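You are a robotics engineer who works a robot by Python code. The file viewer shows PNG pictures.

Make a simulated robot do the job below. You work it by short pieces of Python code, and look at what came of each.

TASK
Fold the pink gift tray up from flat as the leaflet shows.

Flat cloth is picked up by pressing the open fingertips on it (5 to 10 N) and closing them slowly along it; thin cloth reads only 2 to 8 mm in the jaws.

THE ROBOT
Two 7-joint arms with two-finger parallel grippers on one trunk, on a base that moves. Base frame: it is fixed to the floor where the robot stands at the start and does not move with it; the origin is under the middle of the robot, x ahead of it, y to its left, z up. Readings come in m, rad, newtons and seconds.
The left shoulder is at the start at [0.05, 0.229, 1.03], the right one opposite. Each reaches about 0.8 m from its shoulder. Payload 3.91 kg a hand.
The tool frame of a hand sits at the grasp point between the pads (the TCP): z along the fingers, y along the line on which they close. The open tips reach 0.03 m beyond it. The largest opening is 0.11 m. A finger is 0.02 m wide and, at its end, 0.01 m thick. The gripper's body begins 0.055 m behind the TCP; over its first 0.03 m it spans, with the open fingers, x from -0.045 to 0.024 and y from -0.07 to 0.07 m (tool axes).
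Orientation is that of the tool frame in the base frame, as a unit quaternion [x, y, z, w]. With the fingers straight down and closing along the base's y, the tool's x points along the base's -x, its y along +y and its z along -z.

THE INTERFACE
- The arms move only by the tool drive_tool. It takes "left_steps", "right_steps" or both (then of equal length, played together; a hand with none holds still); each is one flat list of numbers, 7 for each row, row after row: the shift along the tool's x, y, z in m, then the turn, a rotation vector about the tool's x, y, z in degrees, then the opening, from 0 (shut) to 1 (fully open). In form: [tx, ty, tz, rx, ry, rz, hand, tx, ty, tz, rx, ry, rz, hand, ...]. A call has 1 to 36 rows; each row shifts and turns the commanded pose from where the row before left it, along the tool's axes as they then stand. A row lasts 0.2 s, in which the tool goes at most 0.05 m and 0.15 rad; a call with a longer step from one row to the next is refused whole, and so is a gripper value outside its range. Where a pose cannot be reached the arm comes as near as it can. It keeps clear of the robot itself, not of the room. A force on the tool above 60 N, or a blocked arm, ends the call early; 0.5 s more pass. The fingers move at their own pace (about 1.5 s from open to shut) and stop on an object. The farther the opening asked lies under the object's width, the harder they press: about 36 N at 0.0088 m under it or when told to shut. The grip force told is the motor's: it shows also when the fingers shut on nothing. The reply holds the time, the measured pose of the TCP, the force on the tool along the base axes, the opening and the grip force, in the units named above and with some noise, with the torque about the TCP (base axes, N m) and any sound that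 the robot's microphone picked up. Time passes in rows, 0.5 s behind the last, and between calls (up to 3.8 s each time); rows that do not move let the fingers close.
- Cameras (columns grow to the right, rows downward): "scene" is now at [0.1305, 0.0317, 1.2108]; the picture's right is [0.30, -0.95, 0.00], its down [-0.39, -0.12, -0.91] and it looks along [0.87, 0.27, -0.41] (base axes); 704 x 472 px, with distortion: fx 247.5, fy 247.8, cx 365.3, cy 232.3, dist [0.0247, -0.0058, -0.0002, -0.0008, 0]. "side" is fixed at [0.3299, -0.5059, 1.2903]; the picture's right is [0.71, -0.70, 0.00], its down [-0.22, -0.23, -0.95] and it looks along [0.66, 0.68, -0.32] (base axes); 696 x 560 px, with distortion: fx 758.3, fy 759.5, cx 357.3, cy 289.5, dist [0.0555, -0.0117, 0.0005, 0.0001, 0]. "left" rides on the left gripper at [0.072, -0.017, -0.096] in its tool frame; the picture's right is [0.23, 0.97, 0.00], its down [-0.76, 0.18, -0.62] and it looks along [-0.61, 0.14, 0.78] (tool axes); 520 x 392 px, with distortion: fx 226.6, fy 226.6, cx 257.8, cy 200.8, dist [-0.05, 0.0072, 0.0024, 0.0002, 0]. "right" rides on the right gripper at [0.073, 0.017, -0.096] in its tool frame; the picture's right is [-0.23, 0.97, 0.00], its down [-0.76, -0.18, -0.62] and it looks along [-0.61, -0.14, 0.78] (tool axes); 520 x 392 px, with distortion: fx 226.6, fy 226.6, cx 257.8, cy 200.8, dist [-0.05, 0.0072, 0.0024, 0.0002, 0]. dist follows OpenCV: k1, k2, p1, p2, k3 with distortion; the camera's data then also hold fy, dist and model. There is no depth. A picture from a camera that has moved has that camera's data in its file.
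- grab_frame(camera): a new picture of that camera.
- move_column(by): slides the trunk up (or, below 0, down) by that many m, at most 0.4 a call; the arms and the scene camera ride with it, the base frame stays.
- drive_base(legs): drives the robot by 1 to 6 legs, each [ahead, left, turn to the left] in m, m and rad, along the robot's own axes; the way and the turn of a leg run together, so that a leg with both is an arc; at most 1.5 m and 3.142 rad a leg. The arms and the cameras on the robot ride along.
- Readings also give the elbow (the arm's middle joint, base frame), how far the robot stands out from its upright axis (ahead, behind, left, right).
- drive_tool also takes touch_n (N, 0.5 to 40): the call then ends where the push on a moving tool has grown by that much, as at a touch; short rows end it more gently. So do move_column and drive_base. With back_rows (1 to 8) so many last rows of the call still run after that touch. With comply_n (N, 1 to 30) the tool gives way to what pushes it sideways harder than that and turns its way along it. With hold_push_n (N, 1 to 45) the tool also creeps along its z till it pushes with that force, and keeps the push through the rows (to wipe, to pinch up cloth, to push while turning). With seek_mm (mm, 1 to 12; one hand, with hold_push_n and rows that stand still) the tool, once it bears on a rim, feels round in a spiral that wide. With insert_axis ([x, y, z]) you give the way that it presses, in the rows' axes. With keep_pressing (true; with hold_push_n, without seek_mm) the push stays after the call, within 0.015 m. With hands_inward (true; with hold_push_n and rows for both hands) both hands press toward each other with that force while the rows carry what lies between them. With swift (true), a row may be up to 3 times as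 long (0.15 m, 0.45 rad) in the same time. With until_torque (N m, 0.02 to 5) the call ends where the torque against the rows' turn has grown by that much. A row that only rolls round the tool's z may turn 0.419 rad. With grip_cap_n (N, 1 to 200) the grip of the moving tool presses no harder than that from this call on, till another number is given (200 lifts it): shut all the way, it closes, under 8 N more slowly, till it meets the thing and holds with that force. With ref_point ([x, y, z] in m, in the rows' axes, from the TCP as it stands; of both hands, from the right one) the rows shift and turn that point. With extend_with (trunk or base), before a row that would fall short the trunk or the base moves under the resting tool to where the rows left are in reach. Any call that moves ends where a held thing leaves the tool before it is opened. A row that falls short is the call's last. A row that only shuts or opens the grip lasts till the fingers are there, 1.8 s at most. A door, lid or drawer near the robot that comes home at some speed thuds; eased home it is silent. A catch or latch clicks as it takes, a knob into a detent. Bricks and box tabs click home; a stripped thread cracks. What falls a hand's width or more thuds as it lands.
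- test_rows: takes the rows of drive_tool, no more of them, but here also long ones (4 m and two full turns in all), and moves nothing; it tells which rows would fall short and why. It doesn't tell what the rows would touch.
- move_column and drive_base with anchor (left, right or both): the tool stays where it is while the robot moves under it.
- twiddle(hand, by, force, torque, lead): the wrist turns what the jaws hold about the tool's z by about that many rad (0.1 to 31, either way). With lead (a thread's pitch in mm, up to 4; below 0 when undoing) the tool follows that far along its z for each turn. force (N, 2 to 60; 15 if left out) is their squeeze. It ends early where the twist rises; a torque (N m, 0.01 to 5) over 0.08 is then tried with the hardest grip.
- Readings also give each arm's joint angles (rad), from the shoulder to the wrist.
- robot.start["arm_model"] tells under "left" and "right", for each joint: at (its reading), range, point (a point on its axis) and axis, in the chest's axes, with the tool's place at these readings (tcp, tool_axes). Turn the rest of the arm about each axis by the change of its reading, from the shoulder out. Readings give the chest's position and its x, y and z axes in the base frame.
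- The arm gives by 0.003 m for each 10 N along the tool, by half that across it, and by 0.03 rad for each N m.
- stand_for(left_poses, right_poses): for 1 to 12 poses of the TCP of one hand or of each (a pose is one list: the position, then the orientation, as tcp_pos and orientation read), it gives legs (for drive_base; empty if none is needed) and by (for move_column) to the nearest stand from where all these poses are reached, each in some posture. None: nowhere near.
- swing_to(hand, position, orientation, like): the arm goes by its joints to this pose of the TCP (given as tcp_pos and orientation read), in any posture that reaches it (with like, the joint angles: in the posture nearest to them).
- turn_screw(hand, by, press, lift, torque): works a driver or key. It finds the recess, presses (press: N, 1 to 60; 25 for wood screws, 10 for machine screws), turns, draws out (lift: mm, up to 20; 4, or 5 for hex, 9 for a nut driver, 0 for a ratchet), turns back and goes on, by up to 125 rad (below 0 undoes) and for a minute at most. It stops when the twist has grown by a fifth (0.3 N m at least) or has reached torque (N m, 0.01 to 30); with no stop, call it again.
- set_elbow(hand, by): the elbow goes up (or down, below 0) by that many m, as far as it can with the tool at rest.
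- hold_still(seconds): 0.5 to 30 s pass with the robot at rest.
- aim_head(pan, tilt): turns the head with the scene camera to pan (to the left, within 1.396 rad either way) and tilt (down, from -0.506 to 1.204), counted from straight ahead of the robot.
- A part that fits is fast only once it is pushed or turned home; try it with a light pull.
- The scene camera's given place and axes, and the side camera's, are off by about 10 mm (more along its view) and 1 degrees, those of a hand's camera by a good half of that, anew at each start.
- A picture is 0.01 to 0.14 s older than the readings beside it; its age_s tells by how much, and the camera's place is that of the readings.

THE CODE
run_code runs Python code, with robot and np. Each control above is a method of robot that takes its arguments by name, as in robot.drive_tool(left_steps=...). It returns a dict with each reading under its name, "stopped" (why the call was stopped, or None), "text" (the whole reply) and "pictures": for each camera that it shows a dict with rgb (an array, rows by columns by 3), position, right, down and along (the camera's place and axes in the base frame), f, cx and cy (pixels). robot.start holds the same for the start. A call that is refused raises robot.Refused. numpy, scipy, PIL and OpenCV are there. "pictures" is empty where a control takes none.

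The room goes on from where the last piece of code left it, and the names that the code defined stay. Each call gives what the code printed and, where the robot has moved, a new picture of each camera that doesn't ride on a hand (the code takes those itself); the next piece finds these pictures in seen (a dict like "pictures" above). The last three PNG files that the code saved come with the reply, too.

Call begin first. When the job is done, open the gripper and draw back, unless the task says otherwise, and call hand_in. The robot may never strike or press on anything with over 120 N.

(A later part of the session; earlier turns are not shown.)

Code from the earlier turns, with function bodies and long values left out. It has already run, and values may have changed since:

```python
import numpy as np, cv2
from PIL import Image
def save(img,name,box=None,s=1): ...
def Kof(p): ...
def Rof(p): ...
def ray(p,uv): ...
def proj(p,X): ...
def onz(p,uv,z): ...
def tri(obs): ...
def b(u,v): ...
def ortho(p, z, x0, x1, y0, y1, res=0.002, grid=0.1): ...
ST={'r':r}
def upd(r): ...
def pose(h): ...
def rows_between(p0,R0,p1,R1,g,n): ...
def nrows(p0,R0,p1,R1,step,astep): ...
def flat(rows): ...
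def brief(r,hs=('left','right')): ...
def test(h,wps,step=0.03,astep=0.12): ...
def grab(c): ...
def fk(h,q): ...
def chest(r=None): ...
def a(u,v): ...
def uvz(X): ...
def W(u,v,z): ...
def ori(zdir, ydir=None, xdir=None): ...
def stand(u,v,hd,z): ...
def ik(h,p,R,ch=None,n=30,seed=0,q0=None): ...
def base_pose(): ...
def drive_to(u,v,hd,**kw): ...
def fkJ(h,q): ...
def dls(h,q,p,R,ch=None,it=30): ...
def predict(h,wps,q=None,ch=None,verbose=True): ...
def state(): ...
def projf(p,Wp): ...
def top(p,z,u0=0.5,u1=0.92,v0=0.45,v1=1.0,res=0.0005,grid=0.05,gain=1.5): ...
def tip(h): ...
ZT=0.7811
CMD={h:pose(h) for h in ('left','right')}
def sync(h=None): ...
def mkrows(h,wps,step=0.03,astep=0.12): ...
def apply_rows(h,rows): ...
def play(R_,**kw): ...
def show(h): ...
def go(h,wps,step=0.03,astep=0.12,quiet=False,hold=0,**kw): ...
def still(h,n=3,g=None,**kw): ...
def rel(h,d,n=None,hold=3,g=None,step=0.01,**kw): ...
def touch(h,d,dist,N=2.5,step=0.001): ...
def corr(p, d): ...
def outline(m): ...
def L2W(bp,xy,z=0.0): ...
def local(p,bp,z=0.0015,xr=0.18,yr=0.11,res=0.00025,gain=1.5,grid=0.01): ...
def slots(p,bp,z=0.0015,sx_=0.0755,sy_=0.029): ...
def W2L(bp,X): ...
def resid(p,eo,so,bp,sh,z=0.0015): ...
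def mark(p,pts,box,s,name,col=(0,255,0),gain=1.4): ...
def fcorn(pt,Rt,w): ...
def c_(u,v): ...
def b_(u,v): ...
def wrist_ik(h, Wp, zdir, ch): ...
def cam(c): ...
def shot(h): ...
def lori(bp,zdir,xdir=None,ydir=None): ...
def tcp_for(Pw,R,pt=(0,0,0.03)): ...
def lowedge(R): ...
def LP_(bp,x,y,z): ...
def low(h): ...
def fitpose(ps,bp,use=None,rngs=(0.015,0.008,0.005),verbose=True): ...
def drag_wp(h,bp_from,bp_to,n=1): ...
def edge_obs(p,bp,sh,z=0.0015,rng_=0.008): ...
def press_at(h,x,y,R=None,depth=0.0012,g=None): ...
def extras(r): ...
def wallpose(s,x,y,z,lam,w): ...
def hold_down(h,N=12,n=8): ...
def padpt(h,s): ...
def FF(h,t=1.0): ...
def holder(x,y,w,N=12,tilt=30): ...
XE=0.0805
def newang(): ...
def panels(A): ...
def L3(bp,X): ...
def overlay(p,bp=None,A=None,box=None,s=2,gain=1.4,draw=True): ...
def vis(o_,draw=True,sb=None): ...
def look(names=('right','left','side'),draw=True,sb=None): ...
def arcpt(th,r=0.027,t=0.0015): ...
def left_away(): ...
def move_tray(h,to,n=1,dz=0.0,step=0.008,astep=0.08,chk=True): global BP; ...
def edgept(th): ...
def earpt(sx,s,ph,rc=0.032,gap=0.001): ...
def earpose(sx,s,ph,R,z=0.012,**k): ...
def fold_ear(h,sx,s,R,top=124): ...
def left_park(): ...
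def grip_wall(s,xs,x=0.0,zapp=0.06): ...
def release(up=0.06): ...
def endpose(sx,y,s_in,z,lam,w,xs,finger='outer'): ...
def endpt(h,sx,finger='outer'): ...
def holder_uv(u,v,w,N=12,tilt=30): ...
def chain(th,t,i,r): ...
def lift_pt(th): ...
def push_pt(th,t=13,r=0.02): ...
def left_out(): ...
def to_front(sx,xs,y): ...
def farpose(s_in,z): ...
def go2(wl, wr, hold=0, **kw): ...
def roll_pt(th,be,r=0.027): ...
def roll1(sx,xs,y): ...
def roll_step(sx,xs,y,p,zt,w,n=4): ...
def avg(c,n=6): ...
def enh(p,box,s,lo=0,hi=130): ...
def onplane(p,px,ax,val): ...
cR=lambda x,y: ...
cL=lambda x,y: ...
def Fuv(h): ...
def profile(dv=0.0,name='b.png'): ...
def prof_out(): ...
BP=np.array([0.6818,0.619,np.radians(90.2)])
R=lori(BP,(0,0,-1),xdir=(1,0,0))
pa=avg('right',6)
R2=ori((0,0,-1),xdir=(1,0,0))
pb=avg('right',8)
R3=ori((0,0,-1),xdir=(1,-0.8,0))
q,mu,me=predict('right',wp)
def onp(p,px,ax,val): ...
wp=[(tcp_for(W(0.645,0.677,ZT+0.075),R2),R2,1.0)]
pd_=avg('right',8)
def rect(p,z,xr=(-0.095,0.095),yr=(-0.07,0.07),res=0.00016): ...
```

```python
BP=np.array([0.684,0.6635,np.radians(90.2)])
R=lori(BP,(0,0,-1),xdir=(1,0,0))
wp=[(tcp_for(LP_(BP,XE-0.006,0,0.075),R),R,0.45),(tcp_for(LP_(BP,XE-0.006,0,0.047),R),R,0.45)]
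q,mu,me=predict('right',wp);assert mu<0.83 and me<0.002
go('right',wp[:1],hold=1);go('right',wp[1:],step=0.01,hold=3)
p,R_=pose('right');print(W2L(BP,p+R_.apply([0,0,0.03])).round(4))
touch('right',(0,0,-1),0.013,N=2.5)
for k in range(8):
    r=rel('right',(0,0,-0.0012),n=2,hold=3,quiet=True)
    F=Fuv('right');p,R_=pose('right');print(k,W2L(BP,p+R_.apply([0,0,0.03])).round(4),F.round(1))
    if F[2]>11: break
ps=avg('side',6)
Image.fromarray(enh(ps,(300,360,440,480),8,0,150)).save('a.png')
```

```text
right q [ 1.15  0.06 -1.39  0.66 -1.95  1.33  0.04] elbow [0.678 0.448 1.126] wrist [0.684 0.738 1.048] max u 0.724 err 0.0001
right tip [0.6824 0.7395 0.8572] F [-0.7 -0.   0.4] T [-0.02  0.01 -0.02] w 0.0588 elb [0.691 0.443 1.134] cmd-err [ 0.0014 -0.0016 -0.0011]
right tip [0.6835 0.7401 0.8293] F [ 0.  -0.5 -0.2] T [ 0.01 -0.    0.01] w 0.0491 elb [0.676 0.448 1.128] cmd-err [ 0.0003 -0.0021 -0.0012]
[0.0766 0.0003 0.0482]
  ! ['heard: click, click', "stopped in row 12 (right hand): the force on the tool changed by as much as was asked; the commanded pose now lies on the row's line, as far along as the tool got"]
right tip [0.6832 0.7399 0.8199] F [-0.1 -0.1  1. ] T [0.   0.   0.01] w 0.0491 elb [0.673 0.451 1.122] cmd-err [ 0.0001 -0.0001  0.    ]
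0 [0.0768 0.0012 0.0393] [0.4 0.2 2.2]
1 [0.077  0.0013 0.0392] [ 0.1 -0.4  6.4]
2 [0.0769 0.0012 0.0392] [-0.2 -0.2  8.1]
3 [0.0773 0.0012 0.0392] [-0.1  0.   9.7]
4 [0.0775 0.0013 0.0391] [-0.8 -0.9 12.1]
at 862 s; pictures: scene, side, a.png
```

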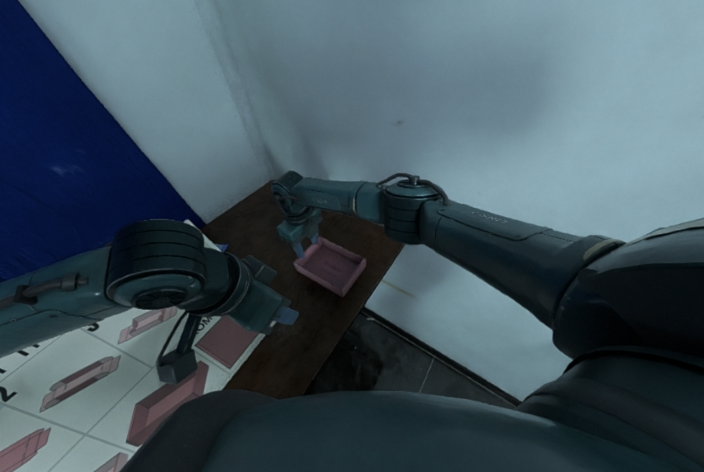

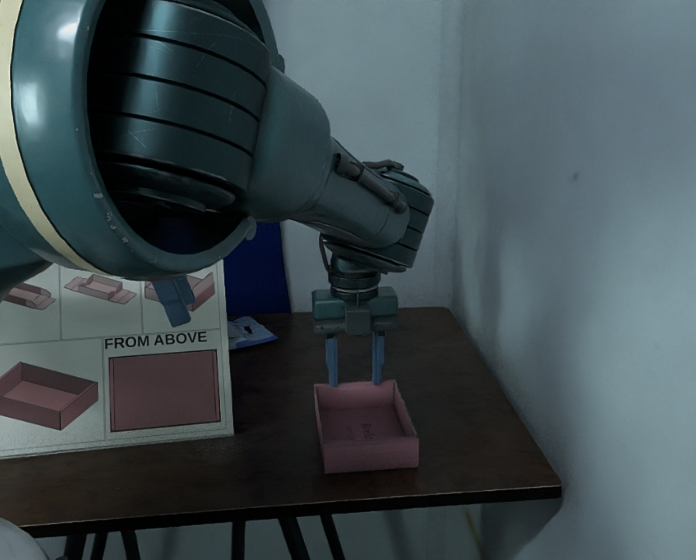

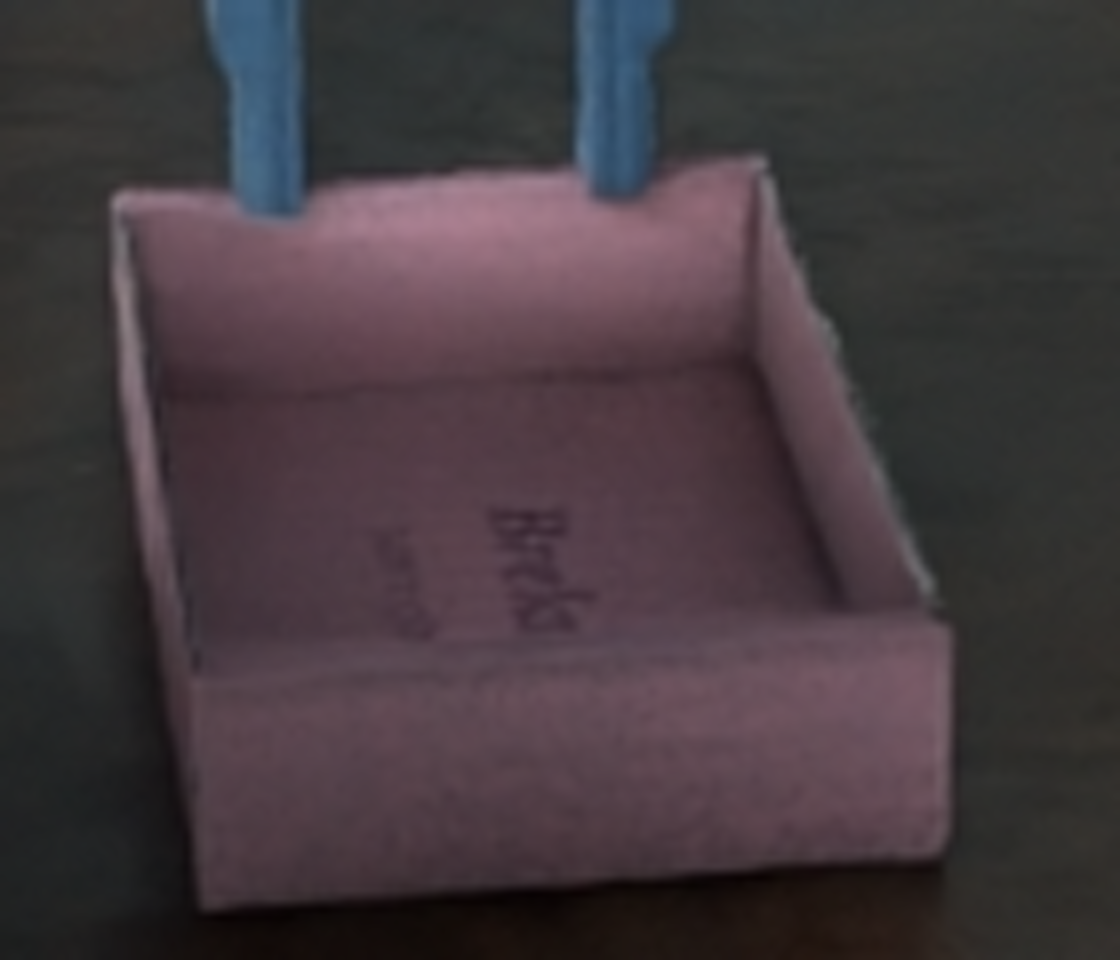

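```python
rel('right',(0,0,0.010),n=5,hold=1)
wp=[(CMD['right'][0]+W(0,0,0.03),None,1.0),(tcp_for(W(0.668,0.679,ZT+0.070),R2),R2,1.0)]
go('right',wp,hold=3)
def rect2(p,xr,yr,z=0.0015,res=0.0001):
    xs_=np.arange(xr[0],xr[1],res);ys_=np.arange(yr[1],yr[0],-res)
    X,Y=np.meshgrid(xs_,ys_);P_=np.c_[X.ravel(),Y.ravel(),np.full(X.size,z)]
    u,v=projf(p,L3(BP,P_))
    return cv2.remap(p['rgb'].astype(np.float32),u.reshape(X.shape).astype(np.float32),v.reshape(X.shape).astype(np.float32),cv2.INTER_CUBIC)
def slotdark(p):
    out=[]
    for sx_ in(-1,1):
        xr=(sx_*0.0745-0.005,sx_*0.0745+0.005)
        ref=rect2(p,xr,(-0.012,0.012)).mean(2).mean(0)
        for s_ in(1,-1):
            pf=rect2(p,xr,(s_*0.0296-0.007,s_*0.0296+0.007)).mean(2).mean(0)
            q_=pf/ref;base=np.linspace(q_[:15].mean(),q_[-15:].mean(),len(q_))
            out.append(((1-q_/base).sum()*0.1))
    return np.round(out,2)
def strips(p):
    return np.hstack([np.clip((rect2(p,(sx_*0.078-0.010,sx_*0.078+0.010),(-0.05,0.05),res=0.00016)-20)/150*255,0,255) for sx_ in(-1,1)]).astype(np.uint8)
ims=[]
for k in range(5):
    p_=avg('right',8);print('t',ST['r']['t'],slotdark(p_));ims.append(strips(p_))
    if k<4:
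        r=upd(robot.hold_still(seconds=20));print(extras(r))
Image.fromarray(np.hstack(ims)).save('a.png')
```

```text
right tip [0.6843 0.7398 0.8244] F [-0.5  0.7 -0.9] T [-0.02 -0.03 -0.01] w 0.0489 elb [0.675 0.453 1.125] cmd-err [-0.0011 -0.0001 -0.0005]
right tip [0.6682 0.6777 0.8515] F [-1.   0.5 -0.9] T [ 0.03  0.04 -0.01] w 0.1097 elb [0.733 0.384 1.102] cmd-err [-0.      0.0014 -0.0004]
t 866.6 [0.64 0.45 1.1  0.84]
[]
t 886.6 [0.49 0.53 1.18 0.93]
[]
t 906.6 [0.47 0.52 1.13 0.93]
[]
t 926.6 [0.47 0.53 1.11 0.94]
[]
t 946.6 [0.48 0.54 1.11 0.94]
at 947 s; pictures: scene, side, a.png
```

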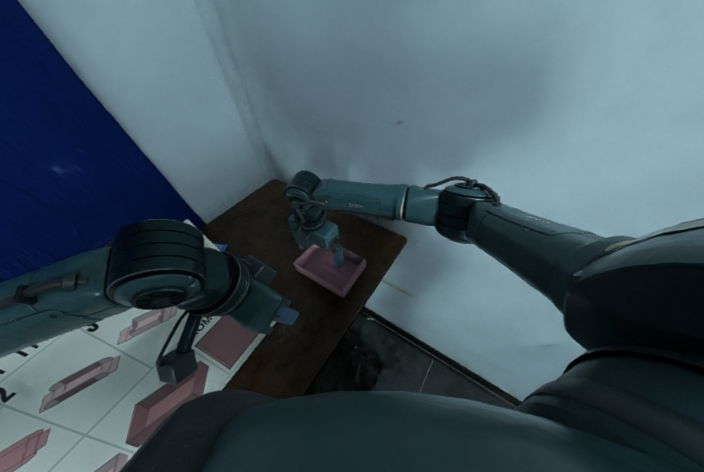

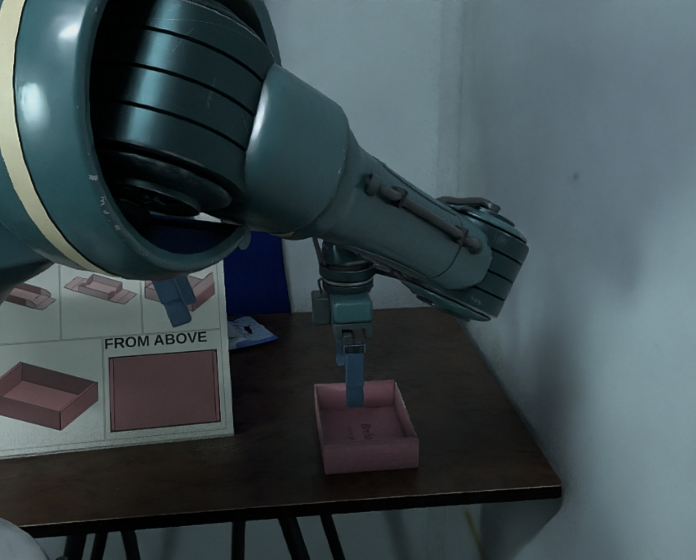

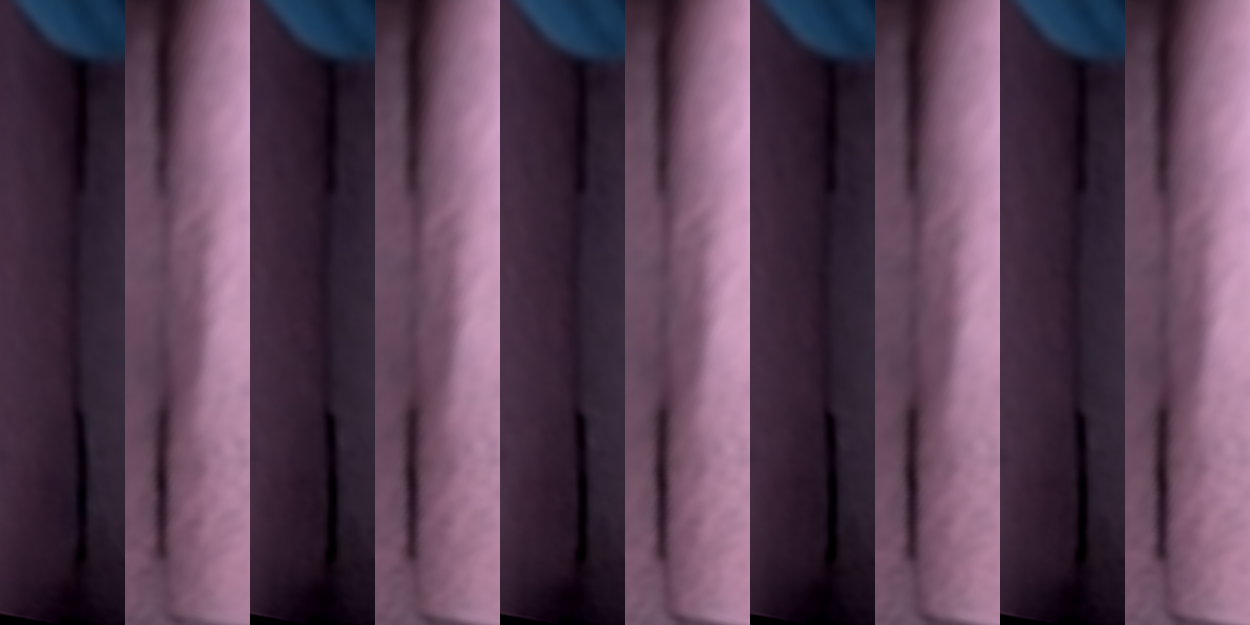

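```python
R=lori(BP,(0,0,-1),xdir=(1,0,0))
wp=[(tcp_for(LP_(BP,-(XE-0.006),0,0.075),R),R,0.45),(tcp_for(LP_(BP,-(XE-0.006),0,0.047),R),R,0.45)]
q,mu,me=predict('right',wp);assert mu<0.83 and me<0.002
go('right',wp[:1],hold=2);go('right',wp[1:],step=0.01,hold=3)
p,R_=pose('right');print(W2L(BP,p+R_.apply([0,0,0.03])).round(4))
touch('right',(0,0,-1),0.013,N=2.5)
for k in range(6):
    r=rel('right',(0,0,-0.0012),n=2,hold=3,quiet=True)
    F=Fuv('right');p,R_=pose('right');print(k,W2L(BP,p+R_.apply([0,0,0.03])).round(4),F.round(1))
    if F[2]>8: break
rel('right',(0,0,0.010),n=5,hold=1)
wp=[(CMD['right'][0]+W(0,0,0.03),None,1.0),(tcp_for(W(0.668,0.679,ZT+0.070),R2),R2,1.0)]
go('right',wp,hold=3)
r=upd(robot.hold_still(seconds=3));print(extras(r))
p_=avg('right',8);print('t',ST['r']['t'],slotdark(p_))
Image.fromarray(rect(p_,0.0015)).save('a.png')
Image.fromarray(rect(p_,0.0395)).save('b.png')
```

```text
right q [ 1.05  0.61 -1.48  1.57 -2.    1.36  0.41] elbow [0.786 0.315 1.119] wrist [0.684 0.589 1.048] max u 0.792 err 0.0000
right tip [0.6831 0.5892 0.857 ] F [-0.3 -0.3 -0.4] T [ 0.03  0.03 -0.01] w 0.0556 elb [0.791 0.313 1.131] cmd-err [ 0.0012 -0.0001 -0.0009]
right tip [0.6835 0.589  0.8288] F [-0.6 -0.3  0.3] T [0.02 0.01 0.  ] w 0.0497 elb [0.789 0.314 1.117] cmd-err [ 0.0008  0.0002 -0.0007]
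[-0.0745  0.0007  0.0477]
  ! ["stopped in row 10 (right hand): the force on the tool changed by as much as was asked; the commanded pose now lies on the row's line, as far along as the tool got"]
right tip [0.6831 0.5888 0.8202] F [-0.8  0.1  0.4] T [ 0.01 -0.02  0.02] w 0.0494 elb [0.785 0.317 1.112] cmd-err [-0.0001  0.      0.    ]
0 [-0.0755  0.0002  0.0391] [-0.  -0.3  2.3]
1 [-0.0752  0.0002  0.039 ] [0.  0.1 4.7]
2 [-0.0748  0.0002  0.039 ] [ 0.  -0.4  6.6]
3 [-0.0748  0.0001  0.0389] [ 1.1 -0.  10.2]
right tip [0.6843 0.5883 0.8256] F [ 0.2 -0.5 -0.3] T [-0.01  0.01  0.03] w 0.0493 elb [0.784 0.312 1.117] cmd-err [-0.0014  0.0005 -0.0002]
right tip [0.6695 0.6784 0.8516] F [-0.2 -0.5  0.9] T [-0.   -0.01  0.03] w 0.1098 elb [0.732 0.391 1.101] cmd-err [-0.0014  0.0004 -0.0005]
[]
t 967.5 [0.41 0.77 1.05 0.89]
at 968 s; pictures: scene, side, a.png, b.png
```

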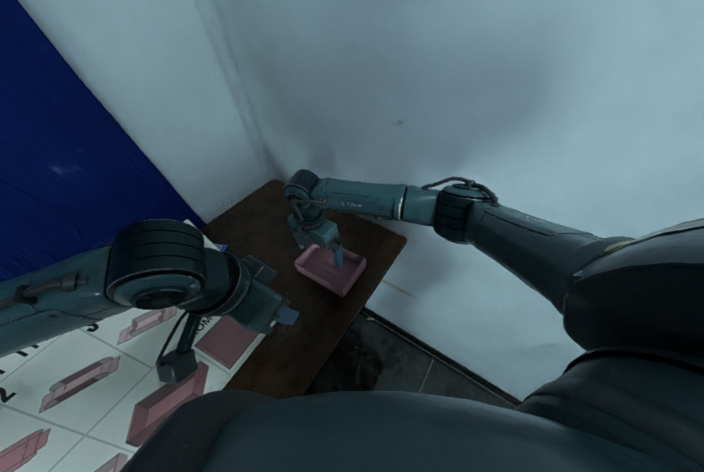

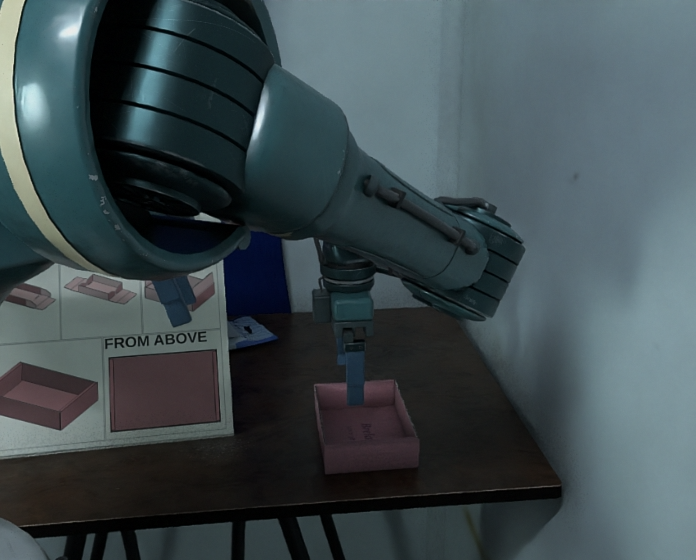

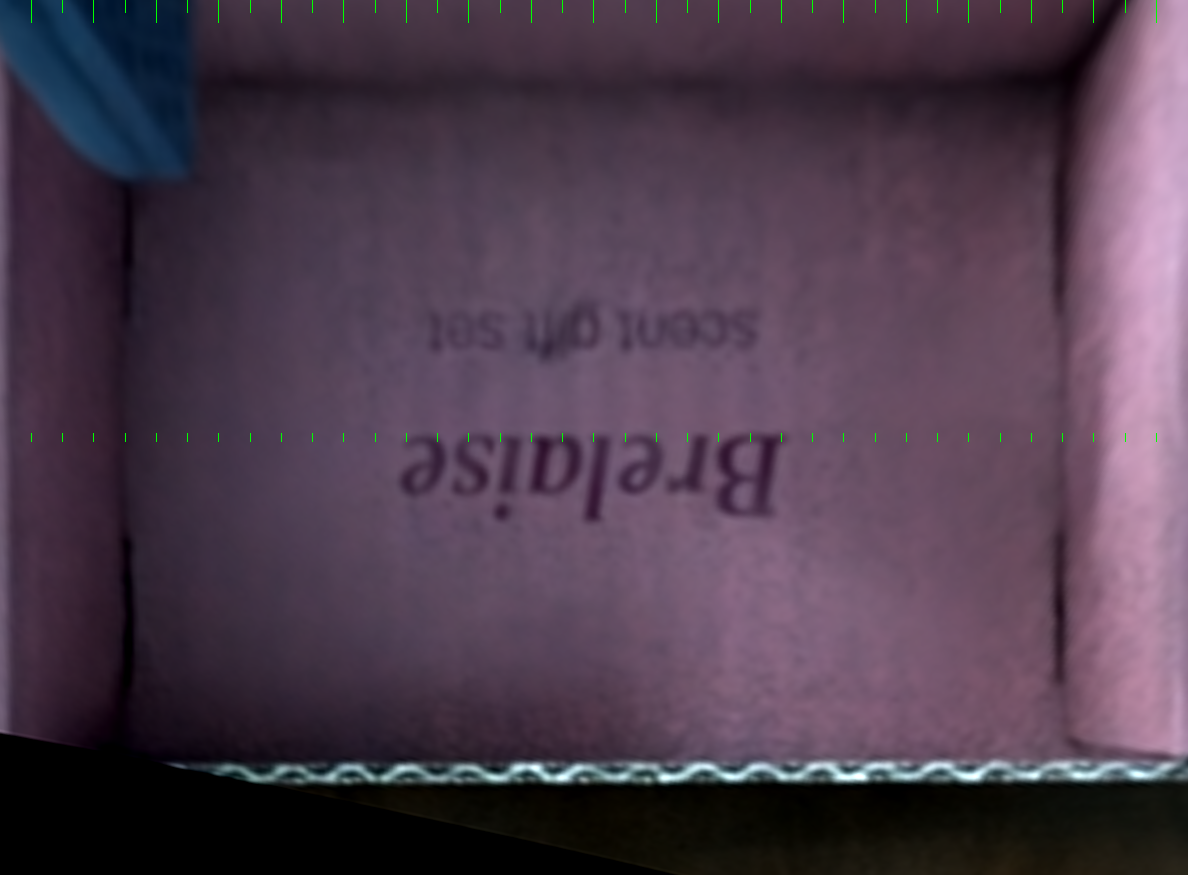

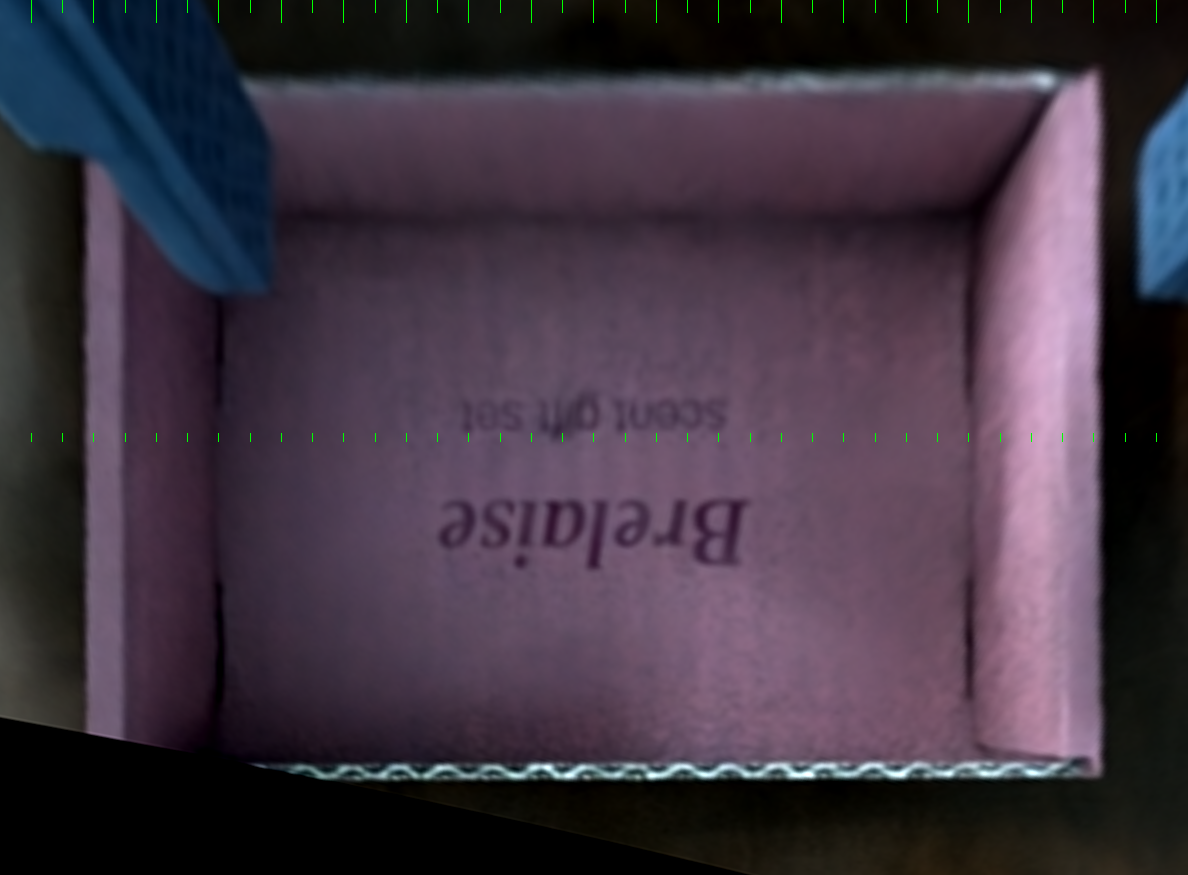

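```python
wp=[(CMD['right'][0]+W(0,0,0.06),None,1.0),(W(0.655,0.53,1.03),R2,1.0)]
q,mu,me=predict('right',wp);assert mu<0.83 and me<0.002
go('right',wp,hold=2)
wl=[(W(0.44,0.55,1.04),None,1.0)]
q,mu,me=predict('left',wl);assert me<0.002
go('left',wl,hold=6)
r=upd(robot.hold_still(seconds=5));print(extras(r));state()
ps=avg('side',6)
Image.fromarray(enh(ps,(0,280,560,560),2,0,150)).save('a.png')
s0=robot.start['pictures']['side']
Image.fromarray(enh(dict(rgb=np.array(s0['rgb']).astype(float)),(0,280,560,560),2,0,150)).save('b.png')
Image.fromarray(enh(ps,(300,360,440,480),7,0,150)).save('c.png')
```

```text
right q [ 1.07  0.74 -1.08  2.06 -1.83  1.85  2.19] elbow [0.808 0.283 1.141] wrist [0.655 0.53  1.22 ] max u 0.808 err 0.0000
right tip [0.6542 0.5323 1.0016] F [ 0.4 -0.1  0.2] T [0.01 0.02 0.  ] w 0.1098 elb [0.817 0.286 1.165] cmd-err [ 0.0008 -0.0025 -0.0016]
left q [ 1.29  0.52 -1.43  2.37  1.18 -1.55  0.8 ] elbow [0.169 0.752 1.173] wrist [0.386 0.55  1.222] max u 0.401 err 0.0000
left tip [0.4486 0.5505 1.0143] F [-0.3 -0.6 -0.5] T [-0.02  0.01  0.  ] w 0.1097 elb [0.17  0.752 1.173] cmd-err [-0.     -0.0005 -0.003 ]
[]
left uvz [0.44   0.5505 1.0431] z [ 0.286 -0.    -0.958] y [ 0.  1. -0.] elb [0.17  0.752 1.173] q [ 1.29  0.51 -1.42  2.37  1.19 -1.55  0.8 ] F [-0.3  0.6  0.1] w 0.1097
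right uvz [0.654  0.5327 1.0316] z [ 0.002 -0.006 -1.   ] y [-0.002 -1.     0.006] elb [0.813 0.286 1.166] q [ 1.19  0.77 -1.22  2.05 -1.78  1.77  2.22] F [-0.4 -0.2  0.6] w 0.1098
at 976 s; pictures: scene, side, a.png, b.png, c.png
```

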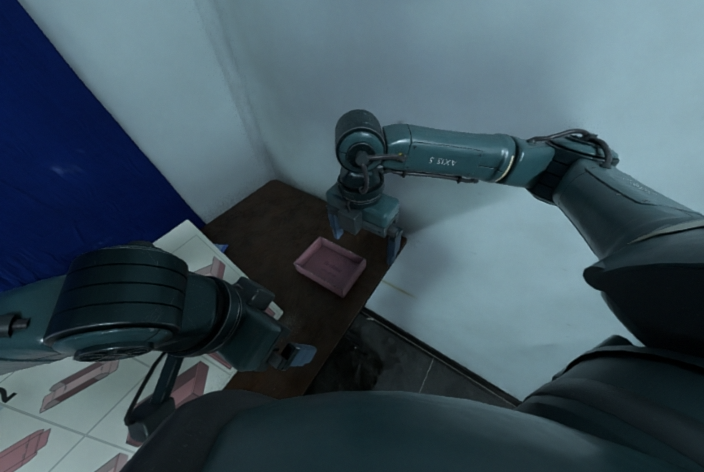

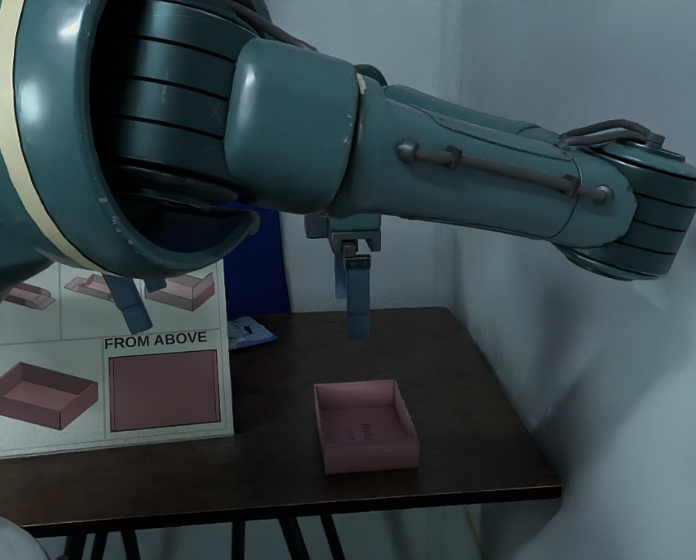

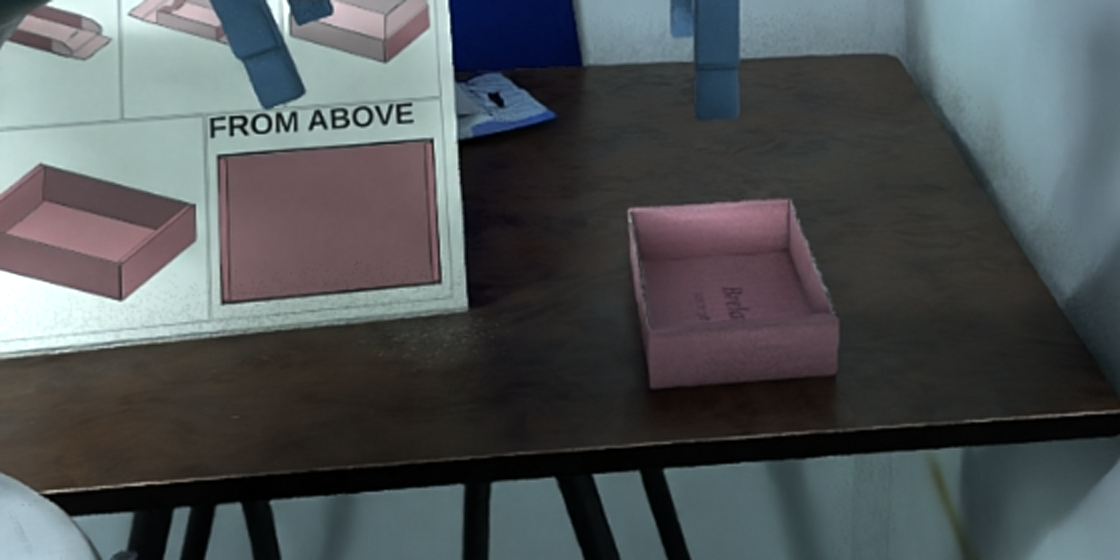

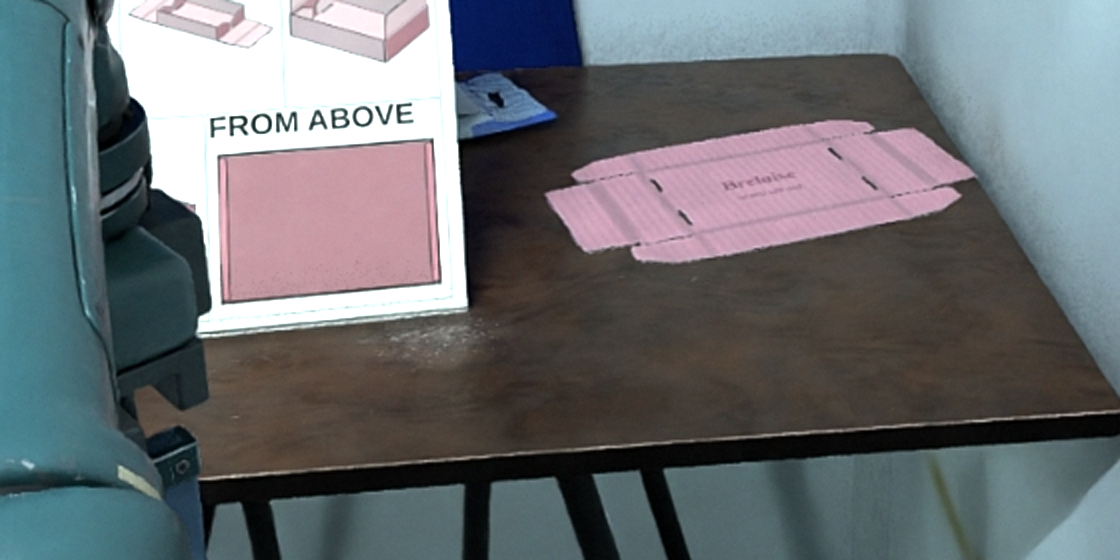

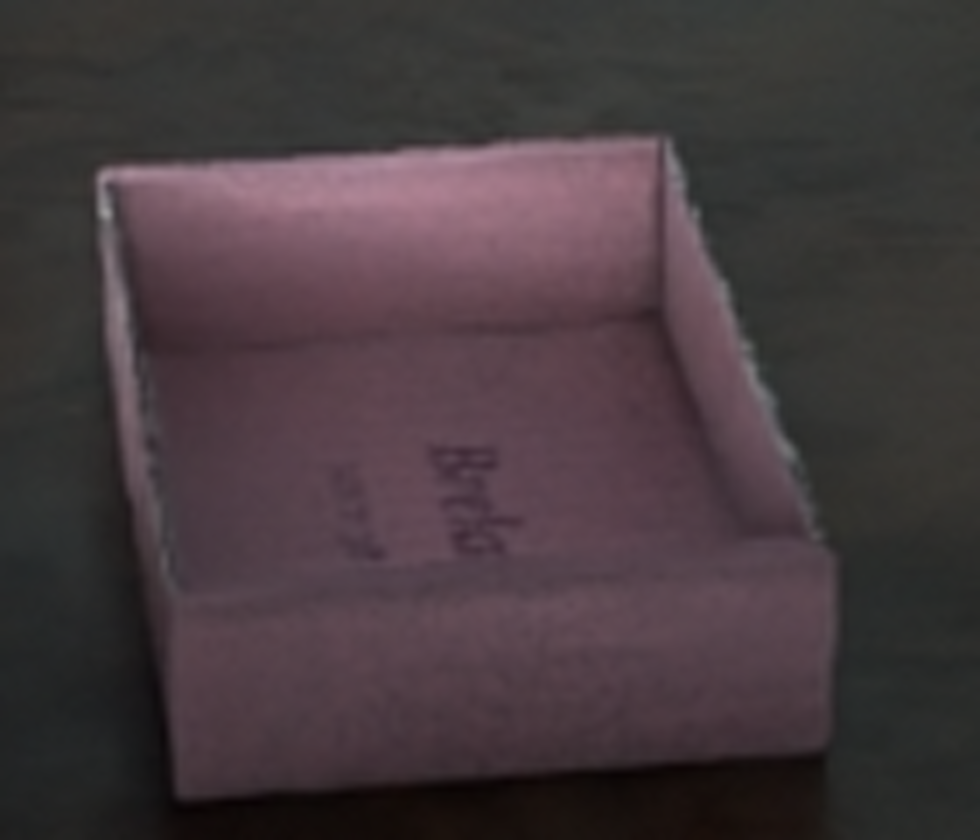

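Request:
hand_in()

```text
Handed in.
```

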